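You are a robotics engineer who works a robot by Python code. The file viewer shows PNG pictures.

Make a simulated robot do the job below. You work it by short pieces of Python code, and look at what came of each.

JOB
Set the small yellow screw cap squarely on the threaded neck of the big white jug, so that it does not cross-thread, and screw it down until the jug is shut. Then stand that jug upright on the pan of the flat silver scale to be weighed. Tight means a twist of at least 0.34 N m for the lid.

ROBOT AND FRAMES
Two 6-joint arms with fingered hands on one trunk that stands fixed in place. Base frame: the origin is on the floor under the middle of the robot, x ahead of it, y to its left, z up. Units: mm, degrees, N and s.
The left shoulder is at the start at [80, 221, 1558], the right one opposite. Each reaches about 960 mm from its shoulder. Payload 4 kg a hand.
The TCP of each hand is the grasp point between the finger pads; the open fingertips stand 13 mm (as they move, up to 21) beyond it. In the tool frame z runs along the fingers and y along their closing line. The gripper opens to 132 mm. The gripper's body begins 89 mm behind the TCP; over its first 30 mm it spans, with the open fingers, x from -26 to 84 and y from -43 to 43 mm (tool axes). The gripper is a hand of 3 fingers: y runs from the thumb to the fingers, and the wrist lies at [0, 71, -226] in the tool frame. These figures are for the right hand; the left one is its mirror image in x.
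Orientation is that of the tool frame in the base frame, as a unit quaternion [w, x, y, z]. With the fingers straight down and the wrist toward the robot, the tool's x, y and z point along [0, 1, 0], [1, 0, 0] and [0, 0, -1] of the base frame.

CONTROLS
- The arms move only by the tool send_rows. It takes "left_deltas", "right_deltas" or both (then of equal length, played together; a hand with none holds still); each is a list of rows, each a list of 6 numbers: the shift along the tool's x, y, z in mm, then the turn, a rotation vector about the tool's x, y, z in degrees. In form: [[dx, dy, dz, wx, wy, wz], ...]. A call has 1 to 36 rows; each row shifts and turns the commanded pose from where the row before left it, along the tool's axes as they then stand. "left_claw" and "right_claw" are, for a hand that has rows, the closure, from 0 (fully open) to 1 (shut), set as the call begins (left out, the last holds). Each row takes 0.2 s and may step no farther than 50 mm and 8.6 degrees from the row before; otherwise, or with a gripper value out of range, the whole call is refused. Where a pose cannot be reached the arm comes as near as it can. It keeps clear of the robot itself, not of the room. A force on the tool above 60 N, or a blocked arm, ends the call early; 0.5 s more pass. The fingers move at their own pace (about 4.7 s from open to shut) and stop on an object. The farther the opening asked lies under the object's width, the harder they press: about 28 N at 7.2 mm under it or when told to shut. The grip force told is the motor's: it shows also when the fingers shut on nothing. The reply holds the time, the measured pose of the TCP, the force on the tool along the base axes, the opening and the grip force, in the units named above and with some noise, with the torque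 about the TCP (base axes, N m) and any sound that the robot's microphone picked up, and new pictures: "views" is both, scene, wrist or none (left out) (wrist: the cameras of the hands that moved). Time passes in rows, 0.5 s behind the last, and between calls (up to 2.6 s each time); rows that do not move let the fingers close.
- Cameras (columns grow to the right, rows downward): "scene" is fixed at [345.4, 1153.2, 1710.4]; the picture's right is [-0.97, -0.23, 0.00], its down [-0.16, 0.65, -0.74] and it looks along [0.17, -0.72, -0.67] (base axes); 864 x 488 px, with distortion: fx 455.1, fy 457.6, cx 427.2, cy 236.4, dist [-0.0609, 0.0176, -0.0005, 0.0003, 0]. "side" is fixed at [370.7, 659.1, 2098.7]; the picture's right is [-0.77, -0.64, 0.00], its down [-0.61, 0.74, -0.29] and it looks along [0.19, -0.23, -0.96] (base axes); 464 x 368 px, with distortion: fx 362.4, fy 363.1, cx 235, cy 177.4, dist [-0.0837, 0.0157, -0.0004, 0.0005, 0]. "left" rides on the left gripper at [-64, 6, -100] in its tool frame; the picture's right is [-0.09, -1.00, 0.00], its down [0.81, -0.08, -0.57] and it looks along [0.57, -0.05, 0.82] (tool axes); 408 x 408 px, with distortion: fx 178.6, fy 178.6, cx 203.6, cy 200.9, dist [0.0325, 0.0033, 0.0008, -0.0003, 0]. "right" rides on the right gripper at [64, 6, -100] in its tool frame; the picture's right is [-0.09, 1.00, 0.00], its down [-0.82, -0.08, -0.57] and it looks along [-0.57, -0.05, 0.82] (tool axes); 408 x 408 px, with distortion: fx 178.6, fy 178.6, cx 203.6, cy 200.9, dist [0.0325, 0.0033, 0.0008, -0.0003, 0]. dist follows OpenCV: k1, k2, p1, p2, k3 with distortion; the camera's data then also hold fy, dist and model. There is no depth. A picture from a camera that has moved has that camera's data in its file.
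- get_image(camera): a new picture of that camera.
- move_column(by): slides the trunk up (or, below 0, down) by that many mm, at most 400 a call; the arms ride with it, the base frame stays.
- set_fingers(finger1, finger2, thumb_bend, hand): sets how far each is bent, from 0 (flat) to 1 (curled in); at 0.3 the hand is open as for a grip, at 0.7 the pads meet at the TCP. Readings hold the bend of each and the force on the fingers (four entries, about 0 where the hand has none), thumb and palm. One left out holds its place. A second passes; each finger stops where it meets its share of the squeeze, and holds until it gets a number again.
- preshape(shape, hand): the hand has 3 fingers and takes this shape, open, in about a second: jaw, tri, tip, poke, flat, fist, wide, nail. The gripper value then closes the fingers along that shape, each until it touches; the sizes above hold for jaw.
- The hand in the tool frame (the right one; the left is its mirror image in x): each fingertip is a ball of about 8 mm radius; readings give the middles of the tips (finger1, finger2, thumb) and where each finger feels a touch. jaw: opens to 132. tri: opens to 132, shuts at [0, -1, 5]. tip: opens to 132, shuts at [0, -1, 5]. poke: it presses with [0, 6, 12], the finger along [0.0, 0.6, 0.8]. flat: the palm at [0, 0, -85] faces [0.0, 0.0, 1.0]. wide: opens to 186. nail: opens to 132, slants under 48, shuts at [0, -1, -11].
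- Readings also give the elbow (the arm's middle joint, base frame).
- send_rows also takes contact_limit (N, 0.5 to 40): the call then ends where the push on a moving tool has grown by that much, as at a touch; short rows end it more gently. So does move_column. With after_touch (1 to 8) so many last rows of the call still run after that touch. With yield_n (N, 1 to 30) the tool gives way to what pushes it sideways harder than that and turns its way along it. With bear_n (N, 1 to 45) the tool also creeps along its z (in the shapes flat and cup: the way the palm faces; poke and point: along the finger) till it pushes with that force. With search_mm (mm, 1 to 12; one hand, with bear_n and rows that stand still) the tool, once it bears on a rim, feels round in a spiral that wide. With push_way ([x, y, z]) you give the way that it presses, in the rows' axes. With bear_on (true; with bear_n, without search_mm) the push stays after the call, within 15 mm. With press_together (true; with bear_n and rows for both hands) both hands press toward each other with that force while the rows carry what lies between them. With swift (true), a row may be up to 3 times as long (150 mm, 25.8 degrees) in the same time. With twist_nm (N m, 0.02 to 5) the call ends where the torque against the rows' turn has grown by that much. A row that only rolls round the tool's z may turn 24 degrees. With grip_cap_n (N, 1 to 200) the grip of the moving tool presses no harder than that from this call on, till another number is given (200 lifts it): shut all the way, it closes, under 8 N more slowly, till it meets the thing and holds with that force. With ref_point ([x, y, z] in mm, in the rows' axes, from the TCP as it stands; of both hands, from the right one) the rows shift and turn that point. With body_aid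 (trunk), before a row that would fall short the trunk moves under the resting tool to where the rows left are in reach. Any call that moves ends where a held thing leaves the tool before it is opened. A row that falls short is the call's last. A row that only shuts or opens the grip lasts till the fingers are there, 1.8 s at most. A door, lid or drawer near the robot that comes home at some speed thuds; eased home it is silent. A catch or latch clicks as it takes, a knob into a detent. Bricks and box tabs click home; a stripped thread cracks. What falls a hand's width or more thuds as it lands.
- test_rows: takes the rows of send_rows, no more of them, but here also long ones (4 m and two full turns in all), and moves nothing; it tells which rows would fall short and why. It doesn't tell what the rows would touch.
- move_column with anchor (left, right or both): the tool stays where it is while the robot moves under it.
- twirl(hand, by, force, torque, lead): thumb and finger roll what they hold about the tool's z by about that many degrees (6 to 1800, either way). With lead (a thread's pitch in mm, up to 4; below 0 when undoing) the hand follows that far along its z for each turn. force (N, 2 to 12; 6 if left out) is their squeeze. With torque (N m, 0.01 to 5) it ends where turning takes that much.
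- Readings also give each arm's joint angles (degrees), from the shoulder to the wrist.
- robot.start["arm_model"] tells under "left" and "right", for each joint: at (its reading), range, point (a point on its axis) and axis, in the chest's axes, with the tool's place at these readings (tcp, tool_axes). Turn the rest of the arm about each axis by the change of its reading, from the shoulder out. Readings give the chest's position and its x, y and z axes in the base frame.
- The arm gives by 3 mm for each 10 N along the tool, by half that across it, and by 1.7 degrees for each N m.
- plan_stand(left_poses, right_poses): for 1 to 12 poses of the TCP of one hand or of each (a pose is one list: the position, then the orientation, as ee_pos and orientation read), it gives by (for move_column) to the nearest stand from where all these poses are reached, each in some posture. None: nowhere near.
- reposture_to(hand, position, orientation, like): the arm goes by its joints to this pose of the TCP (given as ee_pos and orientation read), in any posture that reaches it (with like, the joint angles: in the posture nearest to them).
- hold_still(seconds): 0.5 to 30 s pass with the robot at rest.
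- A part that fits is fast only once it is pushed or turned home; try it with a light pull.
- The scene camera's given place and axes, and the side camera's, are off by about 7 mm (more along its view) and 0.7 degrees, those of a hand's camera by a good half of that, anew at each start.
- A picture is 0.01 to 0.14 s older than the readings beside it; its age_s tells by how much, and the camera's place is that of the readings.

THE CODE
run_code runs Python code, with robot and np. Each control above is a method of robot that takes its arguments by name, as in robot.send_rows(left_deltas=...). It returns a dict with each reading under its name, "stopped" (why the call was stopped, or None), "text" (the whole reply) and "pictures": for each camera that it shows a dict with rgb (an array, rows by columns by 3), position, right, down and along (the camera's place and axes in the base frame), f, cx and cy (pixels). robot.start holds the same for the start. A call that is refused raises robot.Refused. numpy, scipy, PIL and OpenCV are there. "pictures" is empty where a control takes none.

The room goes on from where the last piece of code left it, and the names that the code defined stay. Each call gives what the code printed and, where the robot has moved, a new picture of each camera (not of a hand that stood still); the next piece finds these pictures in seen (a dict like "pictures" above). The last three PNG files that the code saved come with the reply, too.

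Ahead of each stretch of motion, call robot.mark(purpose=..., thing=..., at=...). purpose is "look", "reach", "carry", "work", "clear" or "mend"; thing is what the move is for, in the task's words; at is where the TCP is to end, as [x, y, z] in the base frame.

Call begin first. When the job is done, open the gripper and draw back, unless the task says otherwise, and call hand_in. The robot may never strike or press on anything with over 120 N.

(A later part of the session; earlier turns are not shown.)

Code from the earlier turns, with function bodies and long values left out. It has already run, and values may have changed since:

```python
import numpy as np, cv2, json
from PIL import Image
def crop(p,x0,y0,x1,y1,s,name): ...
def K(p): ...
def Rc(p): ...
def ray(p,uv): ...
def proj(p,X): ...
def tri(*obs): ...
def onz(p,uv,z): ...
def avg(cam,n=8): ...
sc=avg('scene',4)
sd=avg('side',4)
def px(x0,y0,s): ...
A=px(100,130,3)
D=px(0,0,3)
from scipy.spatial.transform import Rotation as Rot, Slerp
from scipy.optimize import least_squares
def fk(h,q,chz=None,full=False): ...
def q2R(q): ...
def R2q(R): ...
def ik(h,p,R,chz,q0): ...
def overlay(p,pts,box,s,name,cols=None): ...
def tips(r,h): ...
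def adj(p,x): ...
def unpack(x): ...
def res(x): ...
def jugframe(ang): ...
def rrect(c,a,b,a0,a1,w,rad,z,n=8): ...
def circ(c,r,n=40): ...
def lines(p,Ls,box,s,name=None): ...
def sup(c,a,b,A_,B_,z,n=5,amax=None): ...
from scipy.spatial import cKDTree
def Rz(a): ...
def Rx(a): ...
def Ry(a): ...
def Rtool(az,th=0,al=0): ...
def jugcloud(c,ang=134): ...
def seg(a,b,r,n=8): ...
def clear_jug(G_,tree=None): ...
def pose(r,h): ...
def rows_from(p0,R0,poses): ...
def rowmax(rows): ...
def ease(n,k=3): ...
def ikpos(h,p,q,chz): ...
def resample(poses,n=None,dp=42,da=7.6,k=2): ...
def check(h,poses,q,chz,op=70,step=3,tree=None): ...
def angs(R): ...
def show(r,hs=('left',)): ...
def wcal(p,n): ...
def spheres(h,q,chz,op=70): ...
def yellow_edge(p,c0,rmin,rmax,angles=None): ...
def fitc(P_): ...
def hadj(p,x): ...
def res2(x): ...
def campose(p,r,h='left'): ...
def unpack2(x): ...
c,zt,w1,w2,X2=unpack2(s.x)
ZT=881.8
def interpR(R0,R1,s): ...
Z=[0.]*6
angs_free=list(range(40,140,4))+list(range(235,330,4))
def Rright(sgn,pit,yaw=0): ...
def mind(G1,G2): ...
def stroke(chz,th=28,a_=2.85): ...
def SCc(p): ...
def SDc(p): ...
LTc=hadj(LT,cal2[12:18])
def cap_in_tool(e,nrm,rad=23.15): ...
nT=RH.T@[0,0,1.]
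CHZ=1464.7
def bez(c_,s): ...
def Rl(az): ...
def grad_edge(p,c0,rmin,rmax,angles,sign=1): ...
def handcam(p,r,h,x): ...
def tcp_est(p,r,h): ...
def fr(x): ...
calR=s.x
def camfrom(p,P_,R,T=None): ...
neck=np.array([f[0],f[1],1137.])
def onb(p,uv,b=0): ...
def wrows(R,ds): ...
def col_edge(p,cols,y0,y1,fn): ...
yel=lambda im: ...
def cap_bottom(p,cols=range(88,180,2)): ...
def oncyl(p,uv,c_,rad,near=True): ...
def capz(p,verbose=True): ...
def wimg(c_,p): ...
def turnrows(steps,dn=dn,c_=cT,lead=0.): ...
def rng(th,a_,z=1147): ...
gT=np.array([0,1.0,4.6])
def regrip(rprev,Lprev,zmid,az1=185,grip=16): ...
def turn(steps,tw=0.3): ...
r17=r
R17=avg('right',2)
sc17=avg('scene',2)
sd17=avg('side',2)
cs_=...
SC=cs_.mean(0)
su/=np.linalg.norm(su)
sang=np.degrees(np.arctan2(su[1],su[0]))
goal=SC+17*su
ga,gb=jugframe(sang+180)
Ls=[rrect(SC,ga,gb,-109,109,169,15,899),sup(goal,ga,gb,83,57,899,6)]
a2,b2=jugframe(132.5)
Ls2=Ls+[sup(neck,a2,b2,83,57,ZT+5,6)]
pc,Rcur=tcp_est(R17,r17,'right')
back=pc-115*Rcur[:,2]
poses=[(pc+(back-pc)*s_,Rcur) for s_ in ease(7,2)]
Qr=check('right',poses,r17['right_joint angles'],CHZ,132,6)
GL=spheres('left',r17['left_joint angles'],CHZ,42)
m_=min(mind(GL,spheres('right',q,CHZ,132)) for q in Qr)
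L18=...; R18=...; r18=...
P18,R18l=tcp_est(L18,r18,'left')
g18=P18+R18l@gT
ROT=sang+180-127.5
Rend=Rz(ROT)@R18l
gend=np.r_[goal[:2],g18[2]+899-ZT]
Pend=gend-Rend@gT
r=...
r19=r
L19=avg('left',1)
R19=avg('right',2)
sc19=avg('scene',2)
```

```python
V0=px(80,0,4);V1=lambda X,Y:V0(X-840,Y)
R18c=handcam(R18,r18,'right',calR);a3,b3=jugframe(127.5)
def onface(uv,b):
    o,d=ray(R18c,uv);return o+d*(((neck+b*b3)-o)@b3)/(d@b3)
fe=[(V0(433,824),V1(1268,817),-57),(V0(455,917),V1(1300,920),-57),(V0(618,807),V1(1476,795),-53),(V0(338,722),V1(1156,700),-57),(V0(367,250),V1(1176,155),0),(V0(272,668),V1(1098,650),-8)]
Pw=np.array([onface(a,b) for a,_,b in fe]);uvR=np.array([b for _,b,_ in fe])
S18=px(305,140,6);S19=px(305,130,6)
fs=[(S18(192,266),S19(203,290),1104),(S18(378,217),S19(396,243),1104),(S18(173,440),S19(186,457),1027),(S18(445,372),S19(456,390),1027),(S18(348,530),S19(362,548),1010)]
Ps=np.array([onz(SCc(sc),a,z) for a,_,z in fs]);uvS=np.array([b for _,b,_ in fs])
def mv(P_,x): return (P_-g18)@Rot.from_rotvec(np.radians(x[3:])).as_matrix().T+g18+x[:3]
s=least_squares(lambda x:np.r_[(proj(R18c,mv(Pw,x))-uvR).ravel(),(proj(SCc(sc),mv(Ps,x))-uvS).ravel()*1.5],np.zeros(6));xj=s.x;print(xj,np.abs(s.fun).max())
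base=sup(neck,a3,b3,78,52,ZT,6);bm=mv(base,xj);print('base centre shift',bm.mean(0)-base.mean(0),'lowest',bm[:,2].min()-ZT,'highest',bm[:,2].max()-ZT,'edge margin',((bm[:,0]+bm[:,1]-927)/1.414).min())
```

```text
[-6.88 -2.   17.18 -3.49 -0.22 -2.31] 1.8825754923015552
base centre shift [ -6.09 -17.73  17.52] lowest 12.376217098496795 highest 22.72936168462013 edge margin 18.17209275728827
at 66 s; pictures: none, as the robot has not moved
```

```python
P19,R19l=tcp_est(L19,r19,'left');cc=g18+xj[:3];poses=[]
for dz in [3,6,9,12,14.5,17,19,21,23]:
    Rw=Rot.from_rotvec(np.radians([3.5,.2,0])*min(dz/12,1)).as_matrix();poses.append((cc+Rw@(P19-cc)-[0,0,dz],Rw@R19l))
robot.mark(purpose='mend',thing='big white jug',at=[float(v) for v in poses[-3][0]])
r=robot.send_rows(left_deltas=rows_from(P19,R19l,poses),contact_limit=9);show(r);r20=r
L20=avg('left',1);R20=avg('right',2);sc20=avg('scene',2)
Image.fromarray(np.hstack([lines(p,[],(80,0,290,270),4) for p in (R18,R20)])).save('a.png')
lines(SCc(sc20),[sup(neck+[-7,-2,0],*jugframe(125),83,57,ZT+5,6)],(305,130,415,280),6,'b.png');
```

```text
t 67.9 stopped stopped in row 9 (left hand): the force on the tool changed by as much as was asked; the commanded pose now lies on the row's line, as far along as the tool got chest [4.8, 2.4, 1464.0]
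left [721.8, 334.7, 1157.0] [117.52  28.94  -3.24] F [1.2, -0.3, -4.9] M [0.12, -0.05, -0.01] open 38.2 grip 24.8 [10.9, 17.1, 0.0, 0.0, 21.5, 0.1] q [12.4, 33.0, 0.0, 96.7, 28.6, -92.1, 106.2] tips [[-11.8, 20.4, 3.5], [12.4, 31.1, 6.5], [0.0, -26.7, 3.2]]
  > left_touch: [[-8.4, 19.5, 9.9], [11.5, 26.6, 4.7], [1.2, -20.6, 2.8]]
  > left joints allow a turn about the tool's z of: [40.0, -60.0]
  > stopped in row 9 (left hand): the force on the tool changed by as much as was asked; the commanded pose now lies on the row's line, as far along as the tool got
at 68 s; pictures: scene, left, side, a.png, b.png
```

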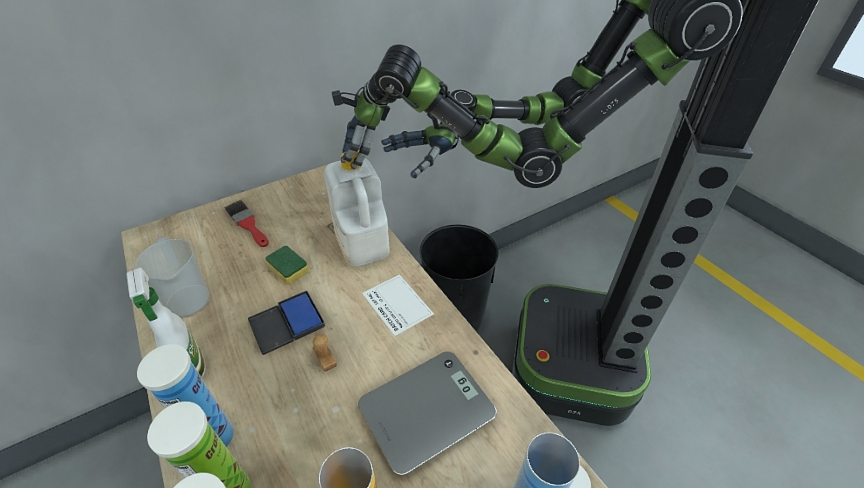

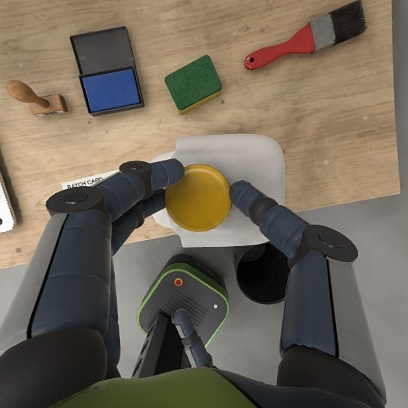

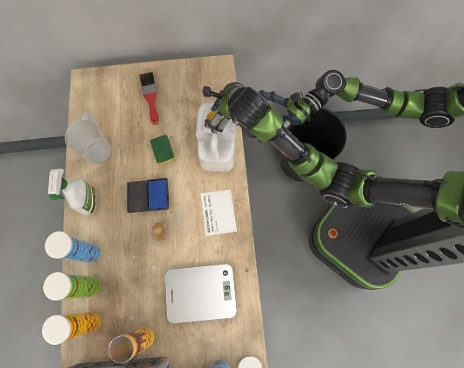

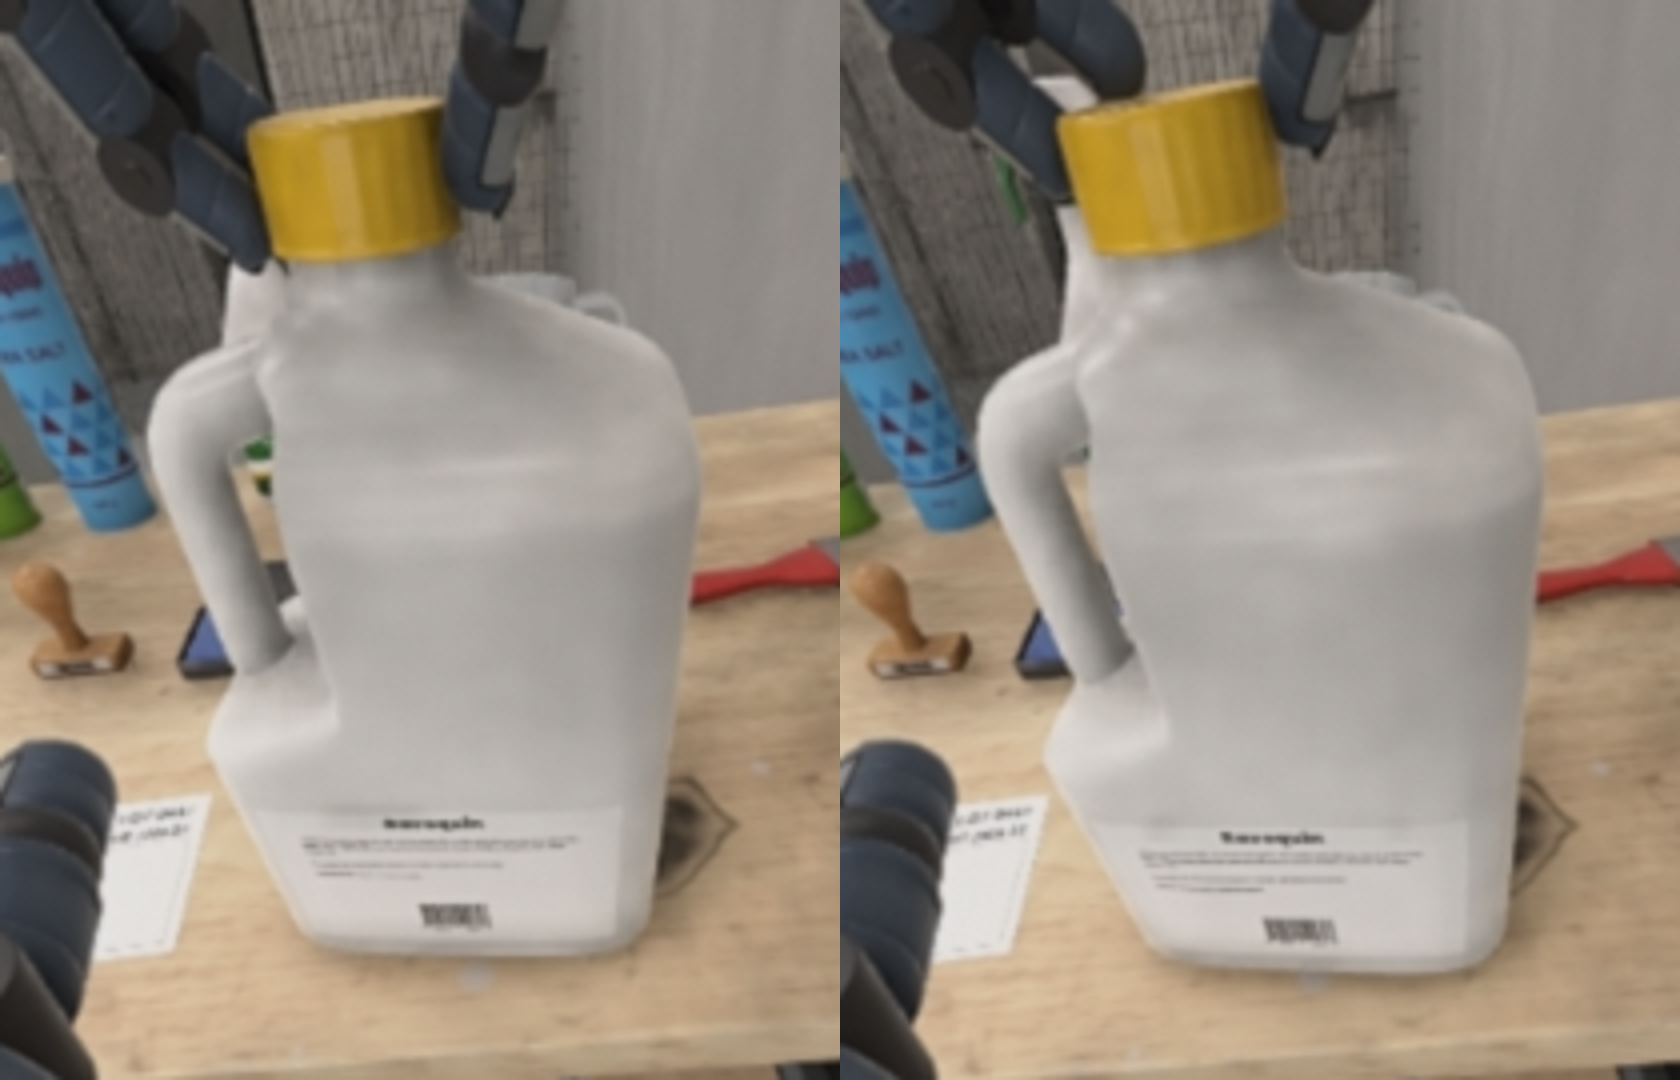

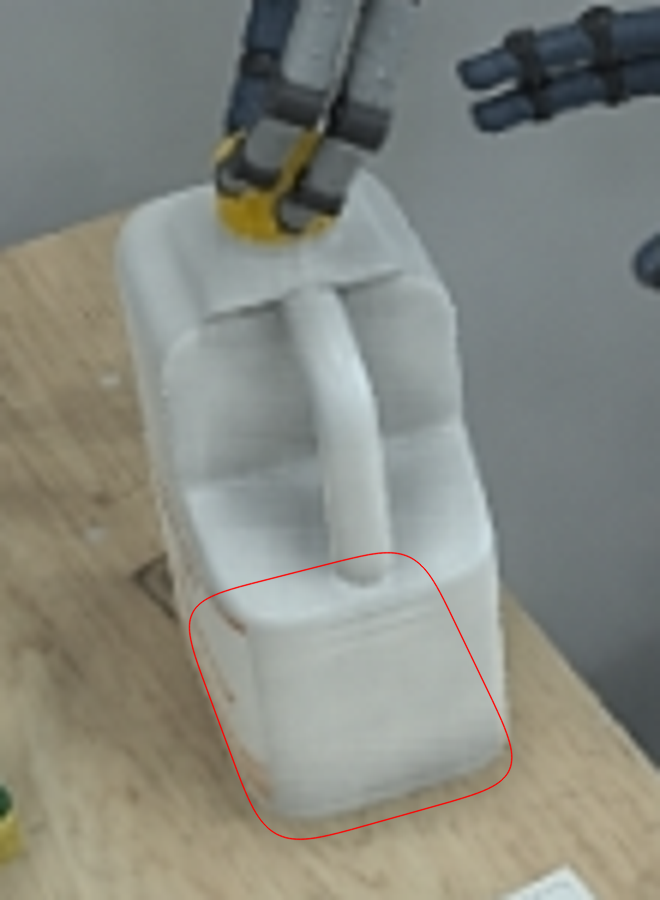

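```python
uvR=np.array([V1(1272,838),V1(1300,931),V1(1466,827),V1(1168,733),V1(1193,240),V1(1110,675)])
uvS=np.array([S19(208,319),S19(402,272),S19(191,489),S19(462,426),S19(362,580)])
s=least_squares(lambda x:np.r_[(proj(R18c,mv(Pw,x))-uvR).ravel(),(proj(SCc(sc),mv(Ps,x))-uvS).ravel()*1.5],np.zeros(6));xj=s.x;print(xj,np.abs(s.fun).max())
bm=mv(base,xj);print('base centre shift',bm.mean(0)-base.mean(0),'lowest',bm[:,2].min()-ZT,'highest',bm[:,2].max()-ZT,'edge margin',((bm[:,0]+bm[:,1]-927)/1.414).min())
d=np.r_[(bm.mean(0)-base.mean(0))[:2]-xj[:2],-(bm[:,2].mean()-bm[:,2].min())-1.2];print(d)
if np.linalg.norm(d)<16:
    P20,R20l=tcp_est(L20,r20,'left')
    r=robot.send_rows(left_deltas=wrows(R20l,[d*.3,d*.3,d*.25,d*.15]));show(r);r21=r
    L21=avg('left',1);R21=avg('right',2);sc21=avg('scene',2);sd21=avg('side',2)
    Image.fromarray(np.hstack([lines(p,[],(80,0,290,270),4) for p in (R18,R21)])).save('a.png')
    lines(SCc(sc21),[sup(neck+bm.mean(0)-base.mean(0),*jugframe(127.5+xj[5]),83,57,ZT+5,6)],(305,130,415,280),6,'b.png');
```

```text
[-7.43 -3.23  2.67 -1.75 -0.73 -2.1 ] 1.200489787526891
base centre shift [ -4.21 -11.17   2.72] lowest -0.00968388045600932 highest 5.485811079979271 edge margin 24.24515177383095
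[ 3.22 -7.93 -3.93]
t 69.0 stopped None chest [4.3, 0.7, 1465.2]
left [724.2, 327.8, 1154.6] [117.47  29.37  -3.52] F [3.6, 0.4, 0.9] M [0.41, 0.03, -0.03] open 37.8 grip 25.2 [18.2, 16.0, 0.0, 0.0, 21.2, 0.0] q [11.5, 33.0, 0.0, 96.2, 27.7, -91.3, 106.3] tips [[-11.5, 21.1, 4.1], [12.4, 31.1, 6.5], [0.0, -26.7, 3.2]]
  > left_touch: [[-8.6, 20.0, 10.9], [11.3, 26.5, 4.6], [0.9, -20.0, 3.4]]
  > left joints allow a turn about the tool's z of: [40.0, -60.0]
at 69 s; pictures: scene, left, side, a.png, b.png
```

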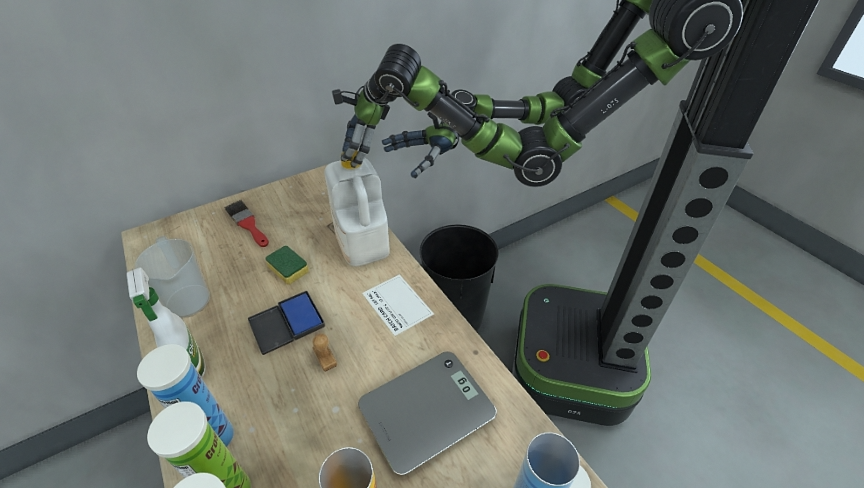

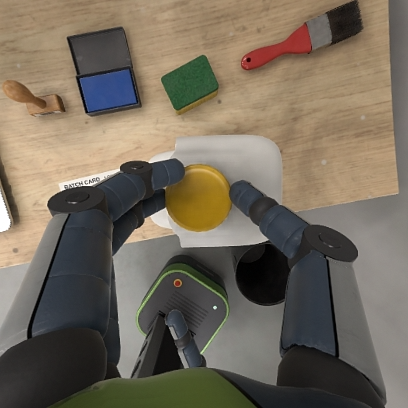

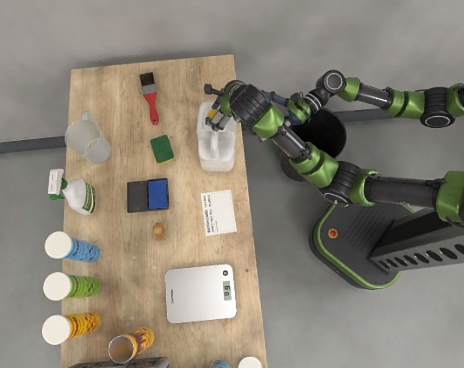

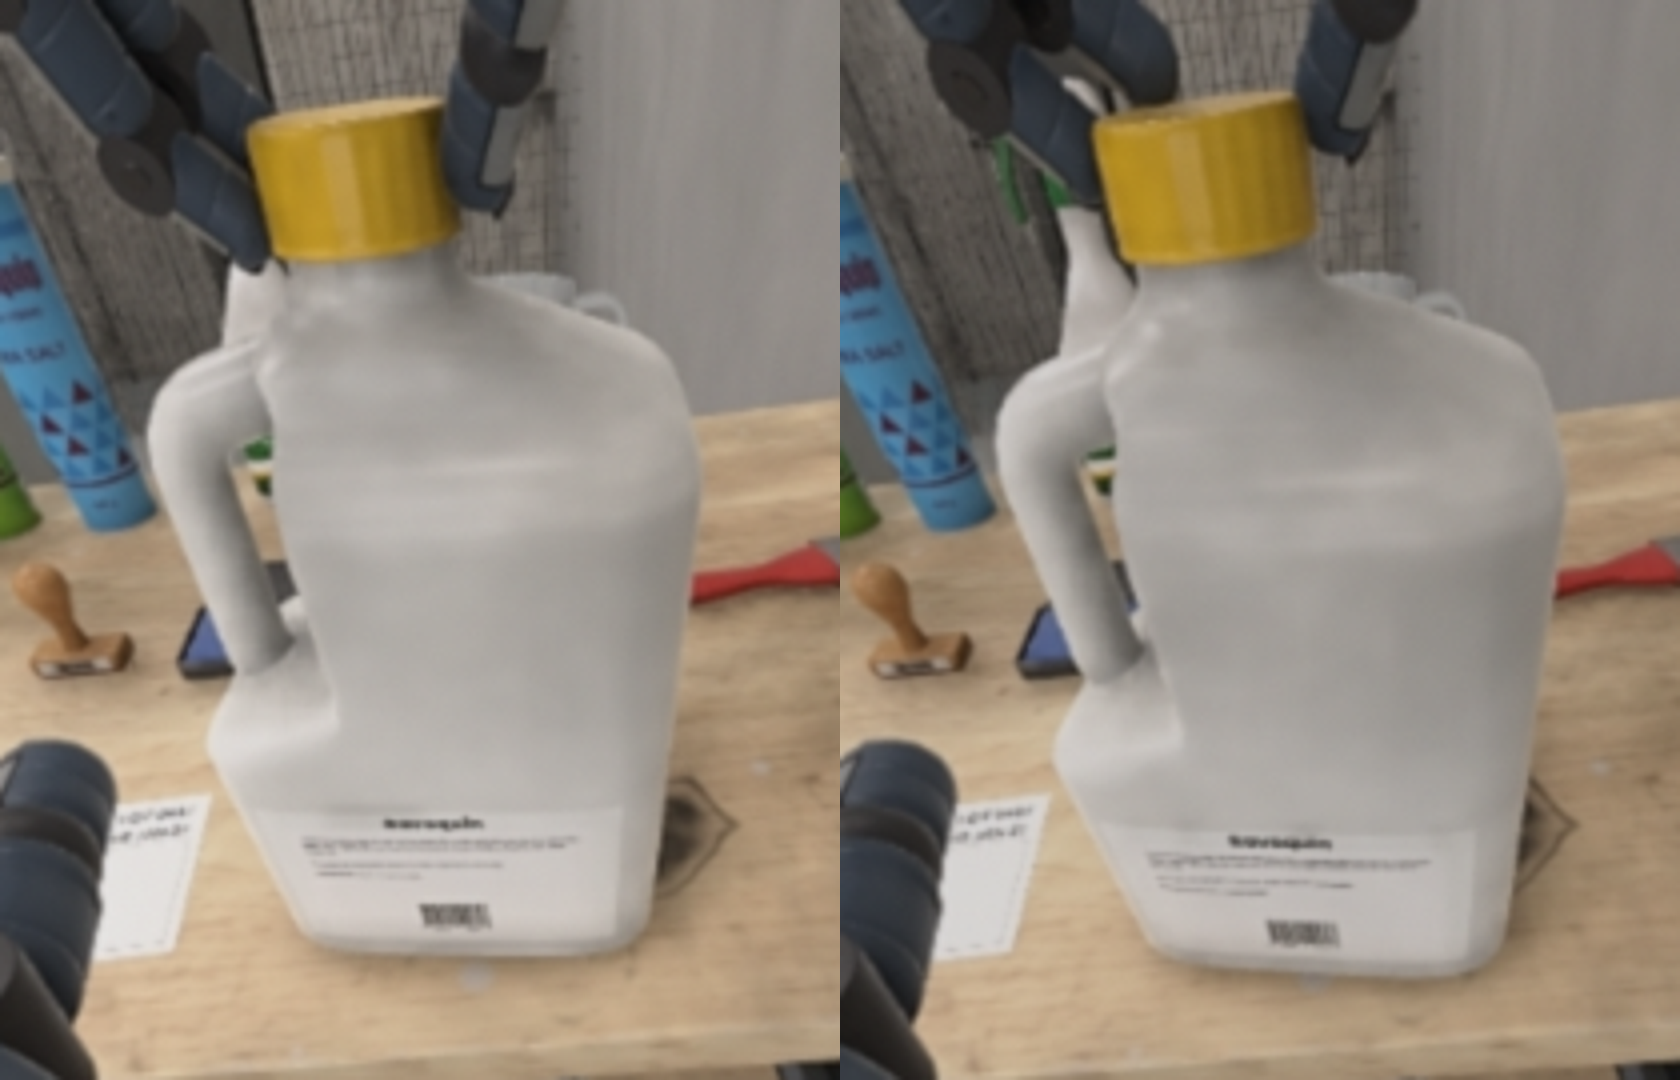

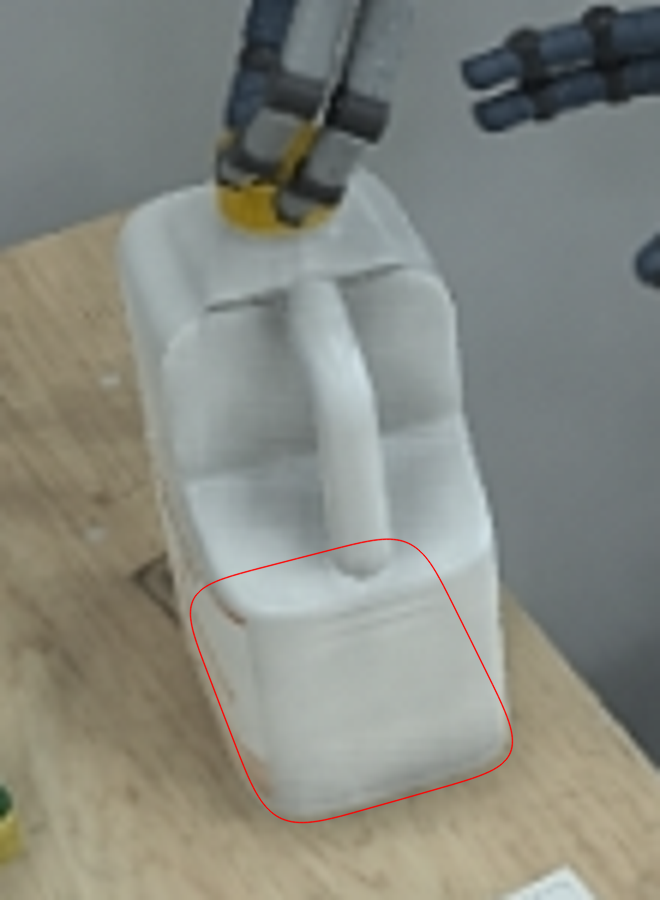

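```python
P21,R21l=tcp_est(L21,r21,'left');L21c=camfrom(L21,P21,R21l)
e21=yellow_edge(L21,(198,198),28,40,list(range(20,140,4))+list(range(255,330,4)));f=fitc(np.array([onz(L21c,uv,1150.5)[:2] for uv in e21]));print(f)
AX2=f[:2];gT2=np.array([0,0.6,4.6]);AZC=118
a0=angs(R21l);g0=P21+R21l@gT2;g1=np.r_[AX2,1129.5];poses=[]
for s_ in ease(6,1):
    u=min(s_/.75,1);R=Rtool(*(a0+(np.array([AZC,0,0])-a0)*s_));poses.append((g0+(g1-g0)*[u,u,s_]-R@gT2,R))
JT=cKDTree(jugcloud(np.r_[AX2,1137],125.4))
Qs=check('left',poses,r21['left_joint angles'],CHZ,70,5);GR=spheres('right',r21['right_joint angles'],CHZ,132)
ROT=sang+180-125.4
def carry_path(g1,R1,rot,zlift=45,zend=25):
    gs=g1.copy();ge=np.r_[goal[:2],1129.5+(899-ZT)+zend-17];dense=[]
    for s_ in np.linspace(0,1,81):
        u=s_*s_*(3-2*s_)*.5+.5*s_;p=gs+(ge-gs)*u;p[2]=gs[2]+(ge[2]-gs[2])*s_+(1129.5+zlift-(gs[2]+ge[2])/2)*np.sin(np.pi*s_)**.6
        R=Rz(rot*s_)@R1;dense.append((p-R@gT2,R))
    return dense
cp_=resample(carry_path(g1+[0,0,18],poses[-1][1],ROT),dp=22,da=5,k=3);Qc=check('left',cp_,Qs[-1],CHZ,42,4);print(len(cp_),min(mind(spheres('left',q,CHZ,60),GR) for q in Qs+Qc))
t=robot.test_rows(left_deltas=rows_from(P21,R21l,poses+cp_[::2]+cp_[-1:]))['text'];print(t,rowmax(rows_from(P21,R21l,poses)))
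if t.startswith('every row') and np.linalg.norm(AX2-[718,327.5])<4:
    robot.mark(purpose='reach',thing='big white jug',at=[float(v) for v in poses[-1][0]])
    r=robot.send_rows(left_deltas=[Z]*3+rows_from(P21,R21l,poses),left_claw=0.47);show(r);r22=r;print(poses[-1][0])
    L22=avg('left',1);R22=avg('right',2);sc22=avg('scene',2)
    crop(R22,100,0,260,120,8,'a.png');crop(L22,90,70,320,290,4,'b.png')
```

```text
[719.27 328.23  23.28]
0 [ 724.  328. 1153.] [ 12.  35.   0.  93.  29. -92. 107.] dq 3 e 0.0 jug fing 11 tab 253 wall 396
5 [ 720.  328. 1134.] [  16.   48.    0.   68.   40. -102.  116.] dq 4 e 0.0 jug fing 7 tab 237 wall 395
0 [ 718.  330. 1156.] [  16.   49.    0.   69.   40. -104.  119.] dq 3 e 0.0 jug fing 5 tab 258 wall 398
4 [ 686.  382. 1169.] [  21.   45.    0.   80.   37. -103.  130.] dq 3 e 0.0 jug fing 21 tab 272 wall 454
8 [ 641.  457. 1176.] [  28.   42.    0.   88.   33. -103.  139.] dq 2 e 0.0 jug fing 98 tab 279 wall 542
12 [ 595.  532. 1179.] [  36.   41.    0.   91.   30. -102.  144.] dq 2 e 0.0 jug fing 185 tab 281 wall 633
16 [ 549.  606. 1179.] [ 44.  41.   0.  91.  27. -99. 148.] dq 2 e 0.0 jug fing 270 tab 281 wall 727
20 [ 504.  681. 1176.] [ 51.  42.   0.  88.  22. -95. 153.] dq 2 e 0.0 jug fing 349 tab 278 wall 787
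24 [ 464.  745. 1166.] [ 56.  44.   0.  83.  14. -89. 162.] dq 2 e 0.0 jug elbow 398 tab 268 wall 787
26 [ 459.  754. 1159.] [ 57.  44.   0.  82.  12. -87. 164.] dq 1 e 0.0 jug elbow 400 tab 262 wall 787
27 (117, 'fing', 'fing')
every row is in reach
left fingertips at the last pose, as now bent (base frame): [[436.0, 751.0, 1148.0], [442.0, 726.0, 1146.0], [480.0, 770.0, 1149.0]] (np.float64(4.5), np.float64(5.9))
t 74.6 stopped None chest [4.4, 1.1, 1465.1]
left [719.7, 325.6, 1129.4] [117.77  -0.5    0.11] F [-0.1, 0.2, -0.3] M [0.0, -0.01, -0.03] open 69.3 grip 0.0 [0.0, 0.0, 0.0, 0.1, 0.1, 0.0] q [15.6, 47.7, 0.0, 68.6, 40.4, -102.6, 116.4] tips [[-12.3, 41.6, 5.0], [12.1, 42.5, 6.1], [0.1, -43.8, 3.9]]
  > left joints allow a turn about the tool's z of: [20.0, -60.0]
[ 719.55  327.7  1134.1 ]
at 75 s; pictures: scene, left, side, a.png, b.png
```

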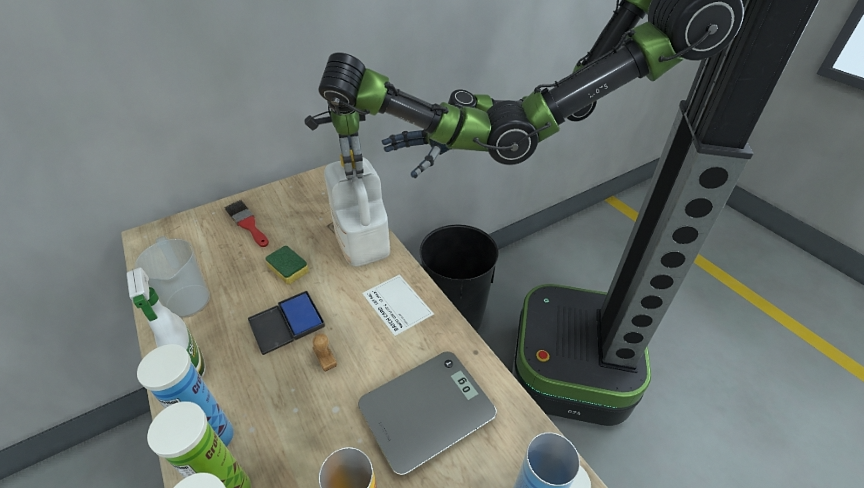

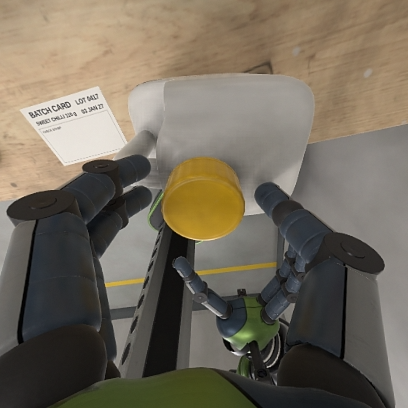

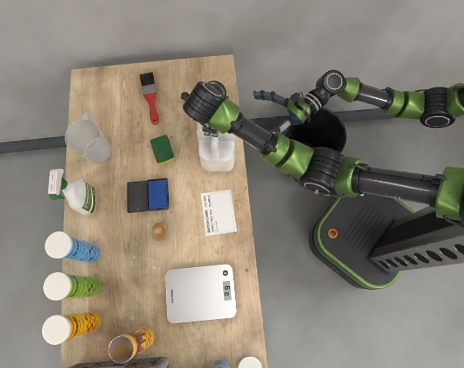

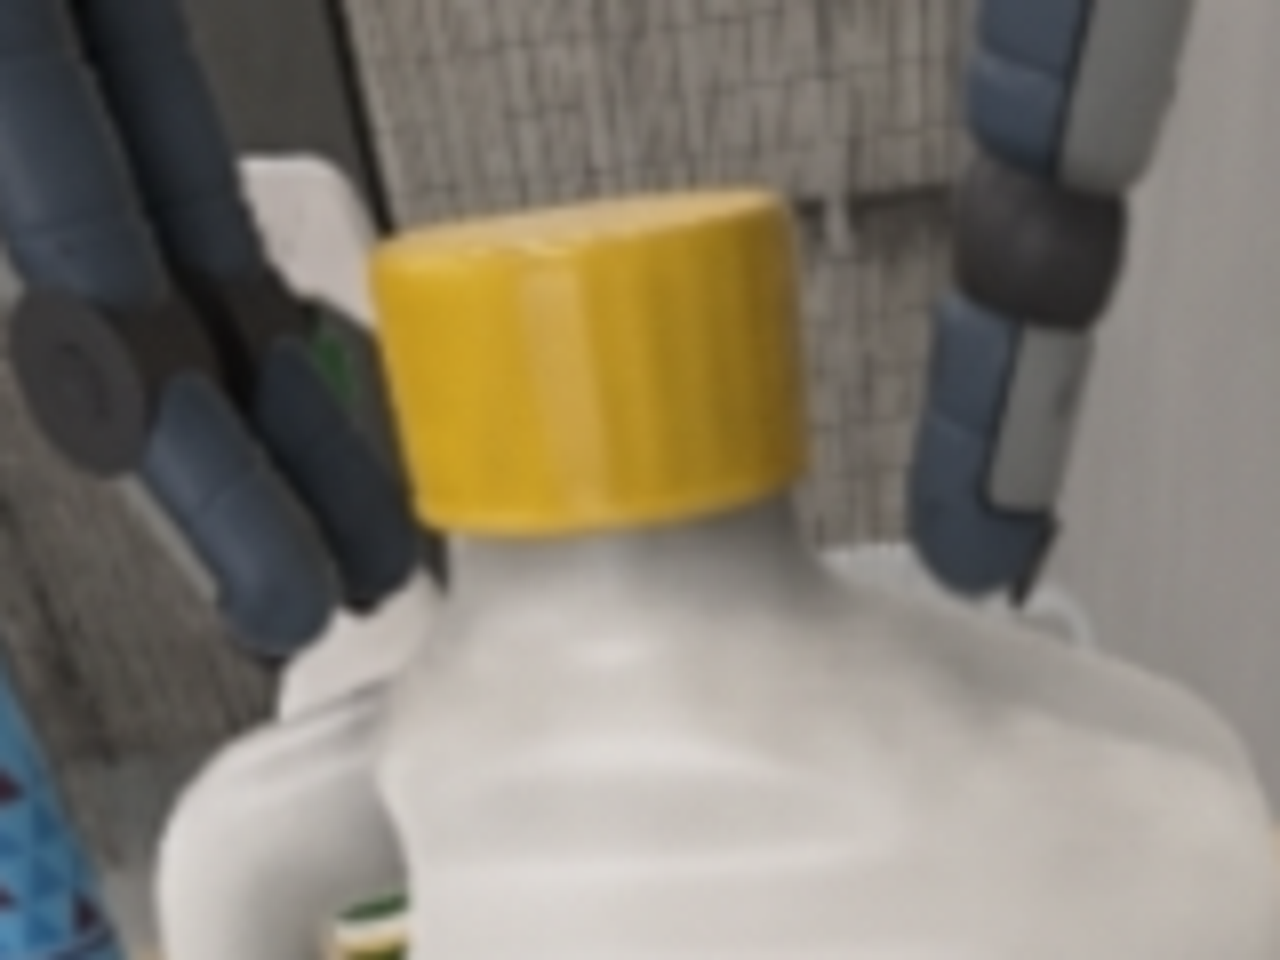

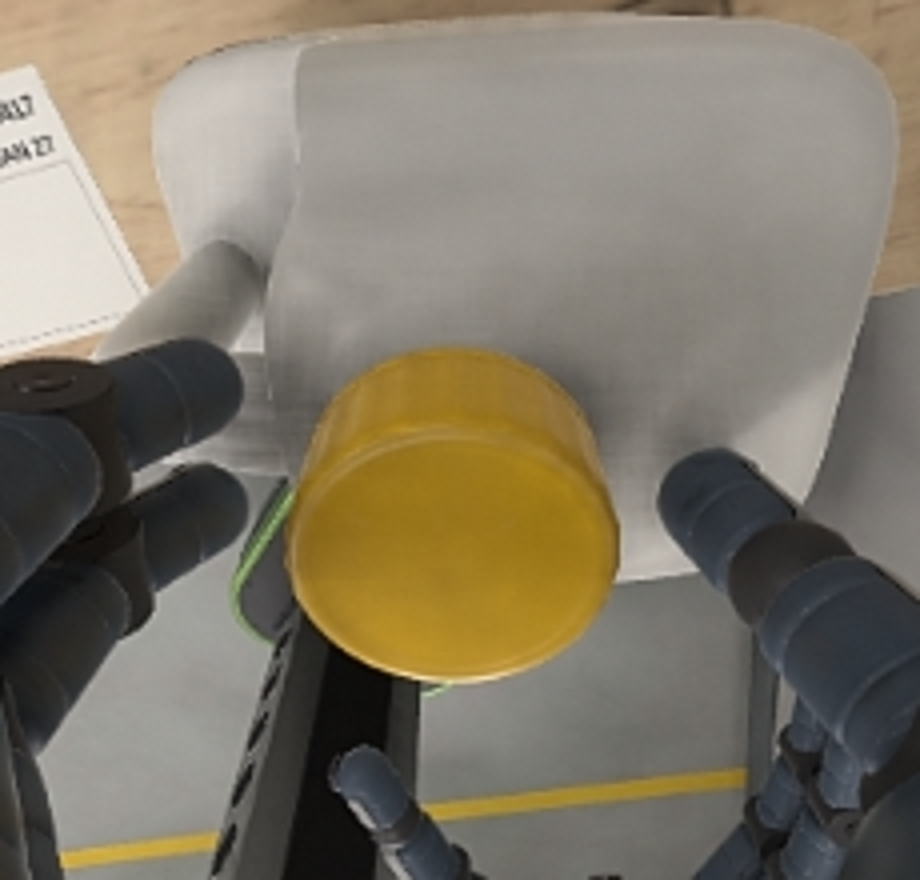

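```python
V=px(90,70,4)
top=[V(287,552),V(300,607),V(345,655),V(400,678),V(452,684),V(520,672),V(575,640),V(608,597),V(620,548)]
bot=[V(340,392),V(380,362),V(420,349),V(460,347),V(500,353),V(540,372),V(575,400)]
def fcap(x):
    return [np.linalg.norm(onz(LTc,uv,x[2]-19)[:2]-x[:2])-23.15 for uv in top]+[np.linalg.norm(onz(LTc,uv,x[2])[:2]-x[:2])-23.4 for uv in bot]
s=least_squares(fcap,[0,0,0]);print(s.x,np.abs(s.fun).max(),tcp_est(L22,r22,'left')[0])
dx,dy=s.x[0],s.x[1]-0.6
if abs(dx)<4 and abs(dy)<4:
    r=robot.send_rows(left_deltas=[[float(dx),float(dy),-3,0,0,0]]+[Z]*6,left_claw=1.0,grip_cap_n=26);show(r);r23=r
    L23=avg('left',1);R23=avg('right',2);sc23=avg('scene',2)
    crop(R23,100,0,260,120,8,'a.png');crop(L23,90,70,320,290,4,'b.png')
```

```text
[-2.25  0.17 -4.68] 0.9342225709394754 [ 720.39  326.5  1129.49]
t 77.2 stopped None chest [3.9, 1.0, 1464.4]
left [721.6, 326.5, 1131.5] [117.91  -0.33  -0.08] F [-0.8, -0.9, -0.6] M [0.16, 0.06, 0.04] open 39.8 grip 26.2 [11.8, 12.2, 0.1, 0.0, 23.8, 0.0] q [15.5, 48.3, 0.0, 68.0, 40.0, -102.6, 116.4] tips [[-12.2, 26.7, 4.8], [12.1, 28.1, 5.2], [-0.1, -28.0, 3.2]]
  > left_mean force: [-0.12, -0.21, 0.01]
  > left_touch: [[-7.7, 25.1, 9.0], [9.9, 24.2, 4.7], [0.6, -21.7, 1.7]]
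  > right_mean force: [-0.23, -0.15, 0.19]
  > left joints allow a turn about the tool's z of: [20.0, -60.0]
at 77 s; pictures: scene, left, side, a.png, b.png
```

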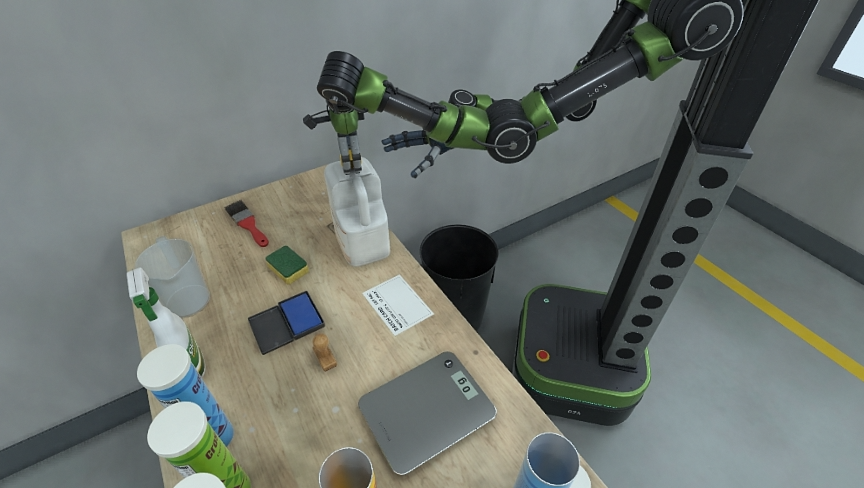

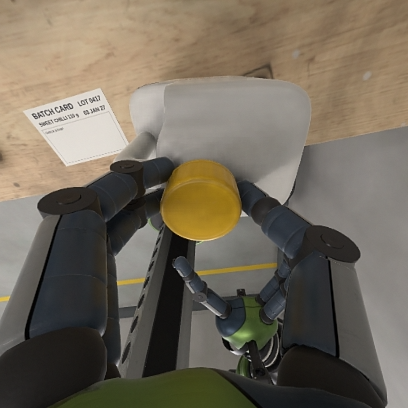

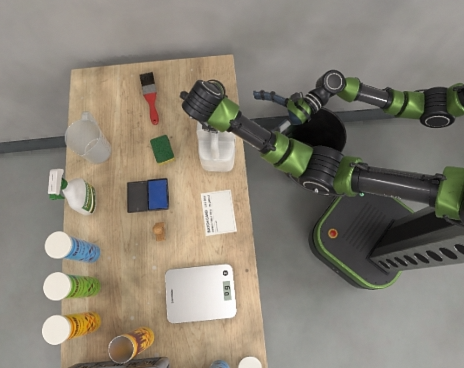

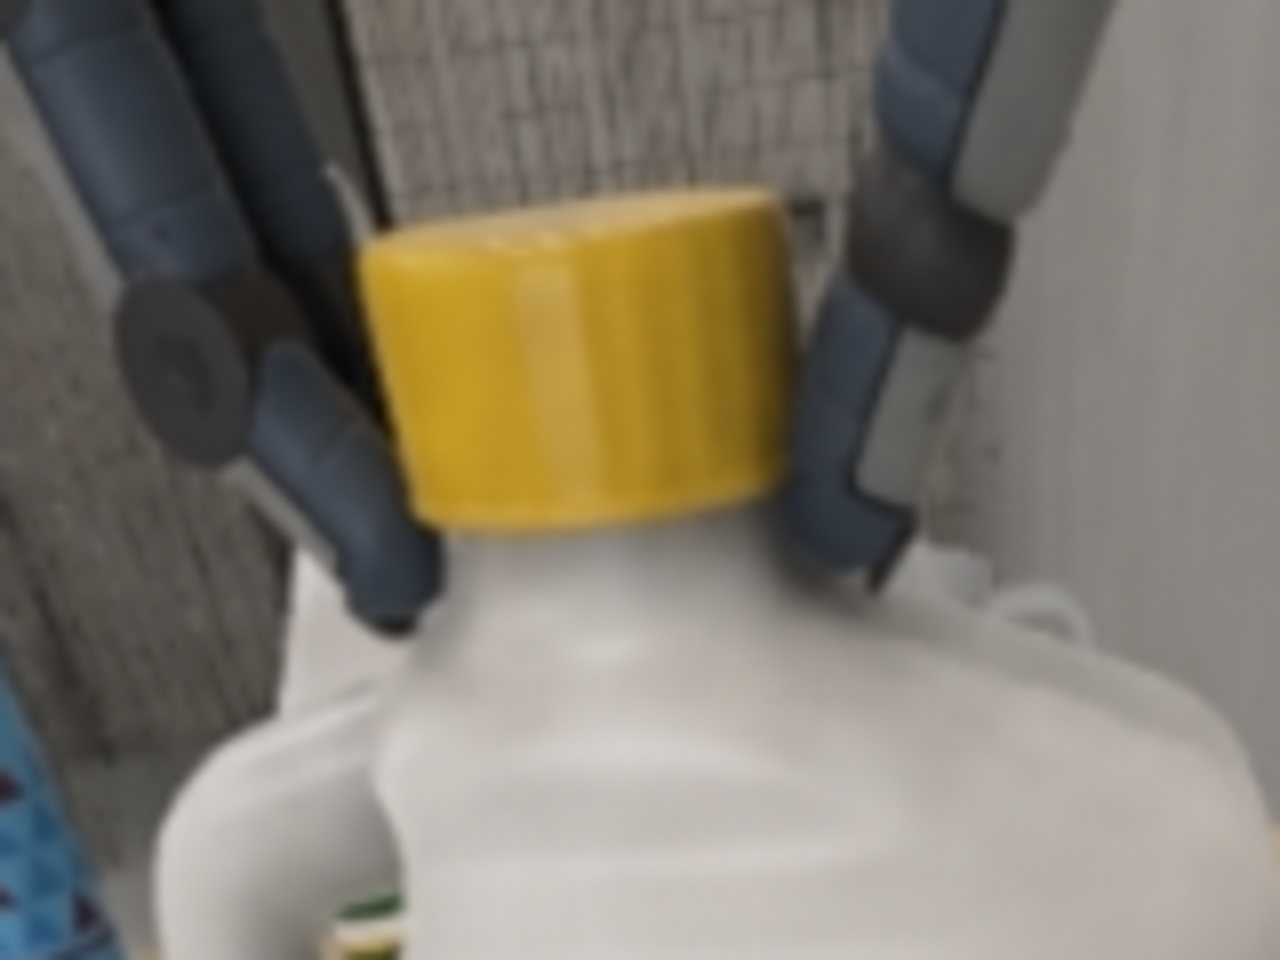

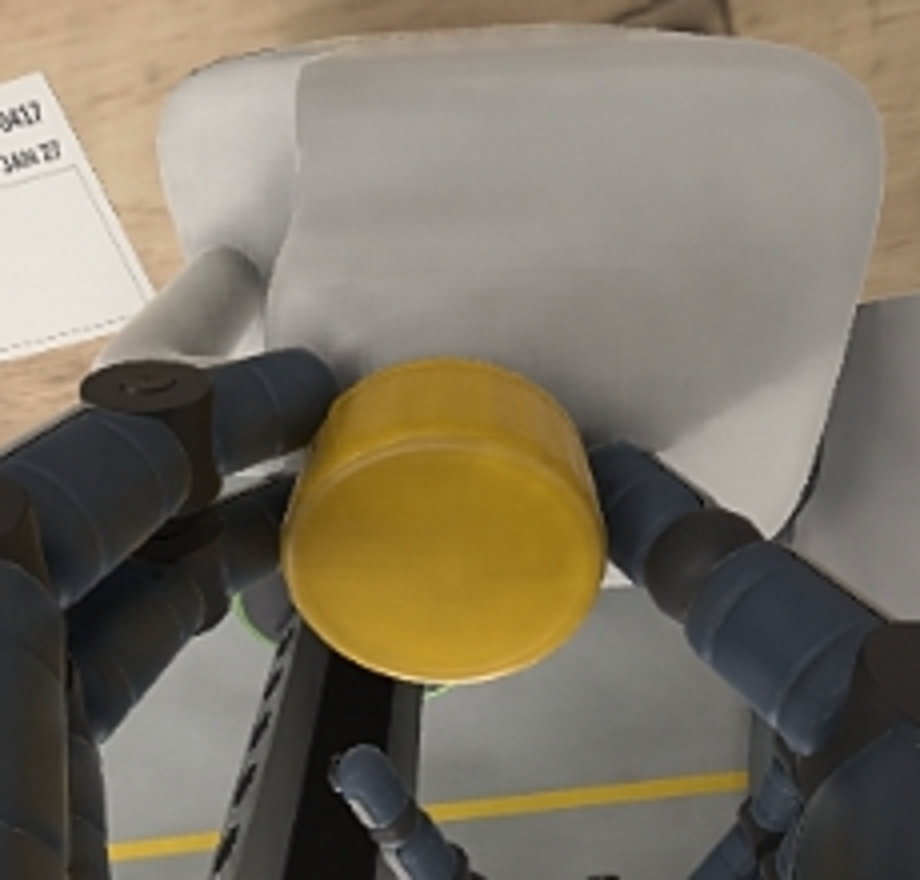

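```python
P23,R23l=tcp_est(L23,r23,'left')
robot.mark(purpose='carry',thing='big white jug',at=[float(goal[0]),float(goal[1]),float(P23[2]+17)])
r=robot.send_rows(left_deltas=wrows(R23l,[[0,0,2],[0,0,3],[0,0,5],[0,0,6],[0,0,6],[0,0,4]]));show(r);r24=r
L24=avg('left',1);R24=avg('right',2);sc24=avg('scene',2)
Image.fromarray(np.hstack([lines(p,[],(80,0,290,270),4) for p in (R23,R24)])).save('a.png')
Image.fromarray(np.hstack([lines(p,[],(110,60,320,290),4) for p in (L23,L24)])).save('b.png')
Image.fromarray(np.hstack([lines(p,[],(305,130,415,280),6) for p in (sc23,sc24)])).save('c.png')
```

```text
t 79.3 stopped None chest [6.0, 1.7, 1464.2]
left [722.5, 327.9, 1159.6] [117.77  -0.3    0.28] F [0.2, 0.4, -9.4] M [0.03, -0.04, -0.01] open 39.5 grip 26.2 [13.0, 13.1, 0.0, 0.1, 23.9, 0.1] q [15.7, 49.9, 0.0, 69.9, 40.9, -105.2, 118.5] tips [[-12.2, 26.7, 4.8], [12.1, 28.1, 5.2], [-0.1, -28.0, 3.2]]
  > left_touch: [[-9.4, 23.7, 7.6], [11.3, 23.5, 3.2], [0.9, -21.8, 2.1]]
  > left joints allow a turn about the tool's z of: [20.0, -60.0]
at 80 s; pictures: scene, left, side, a.png, b.png, c.png
```

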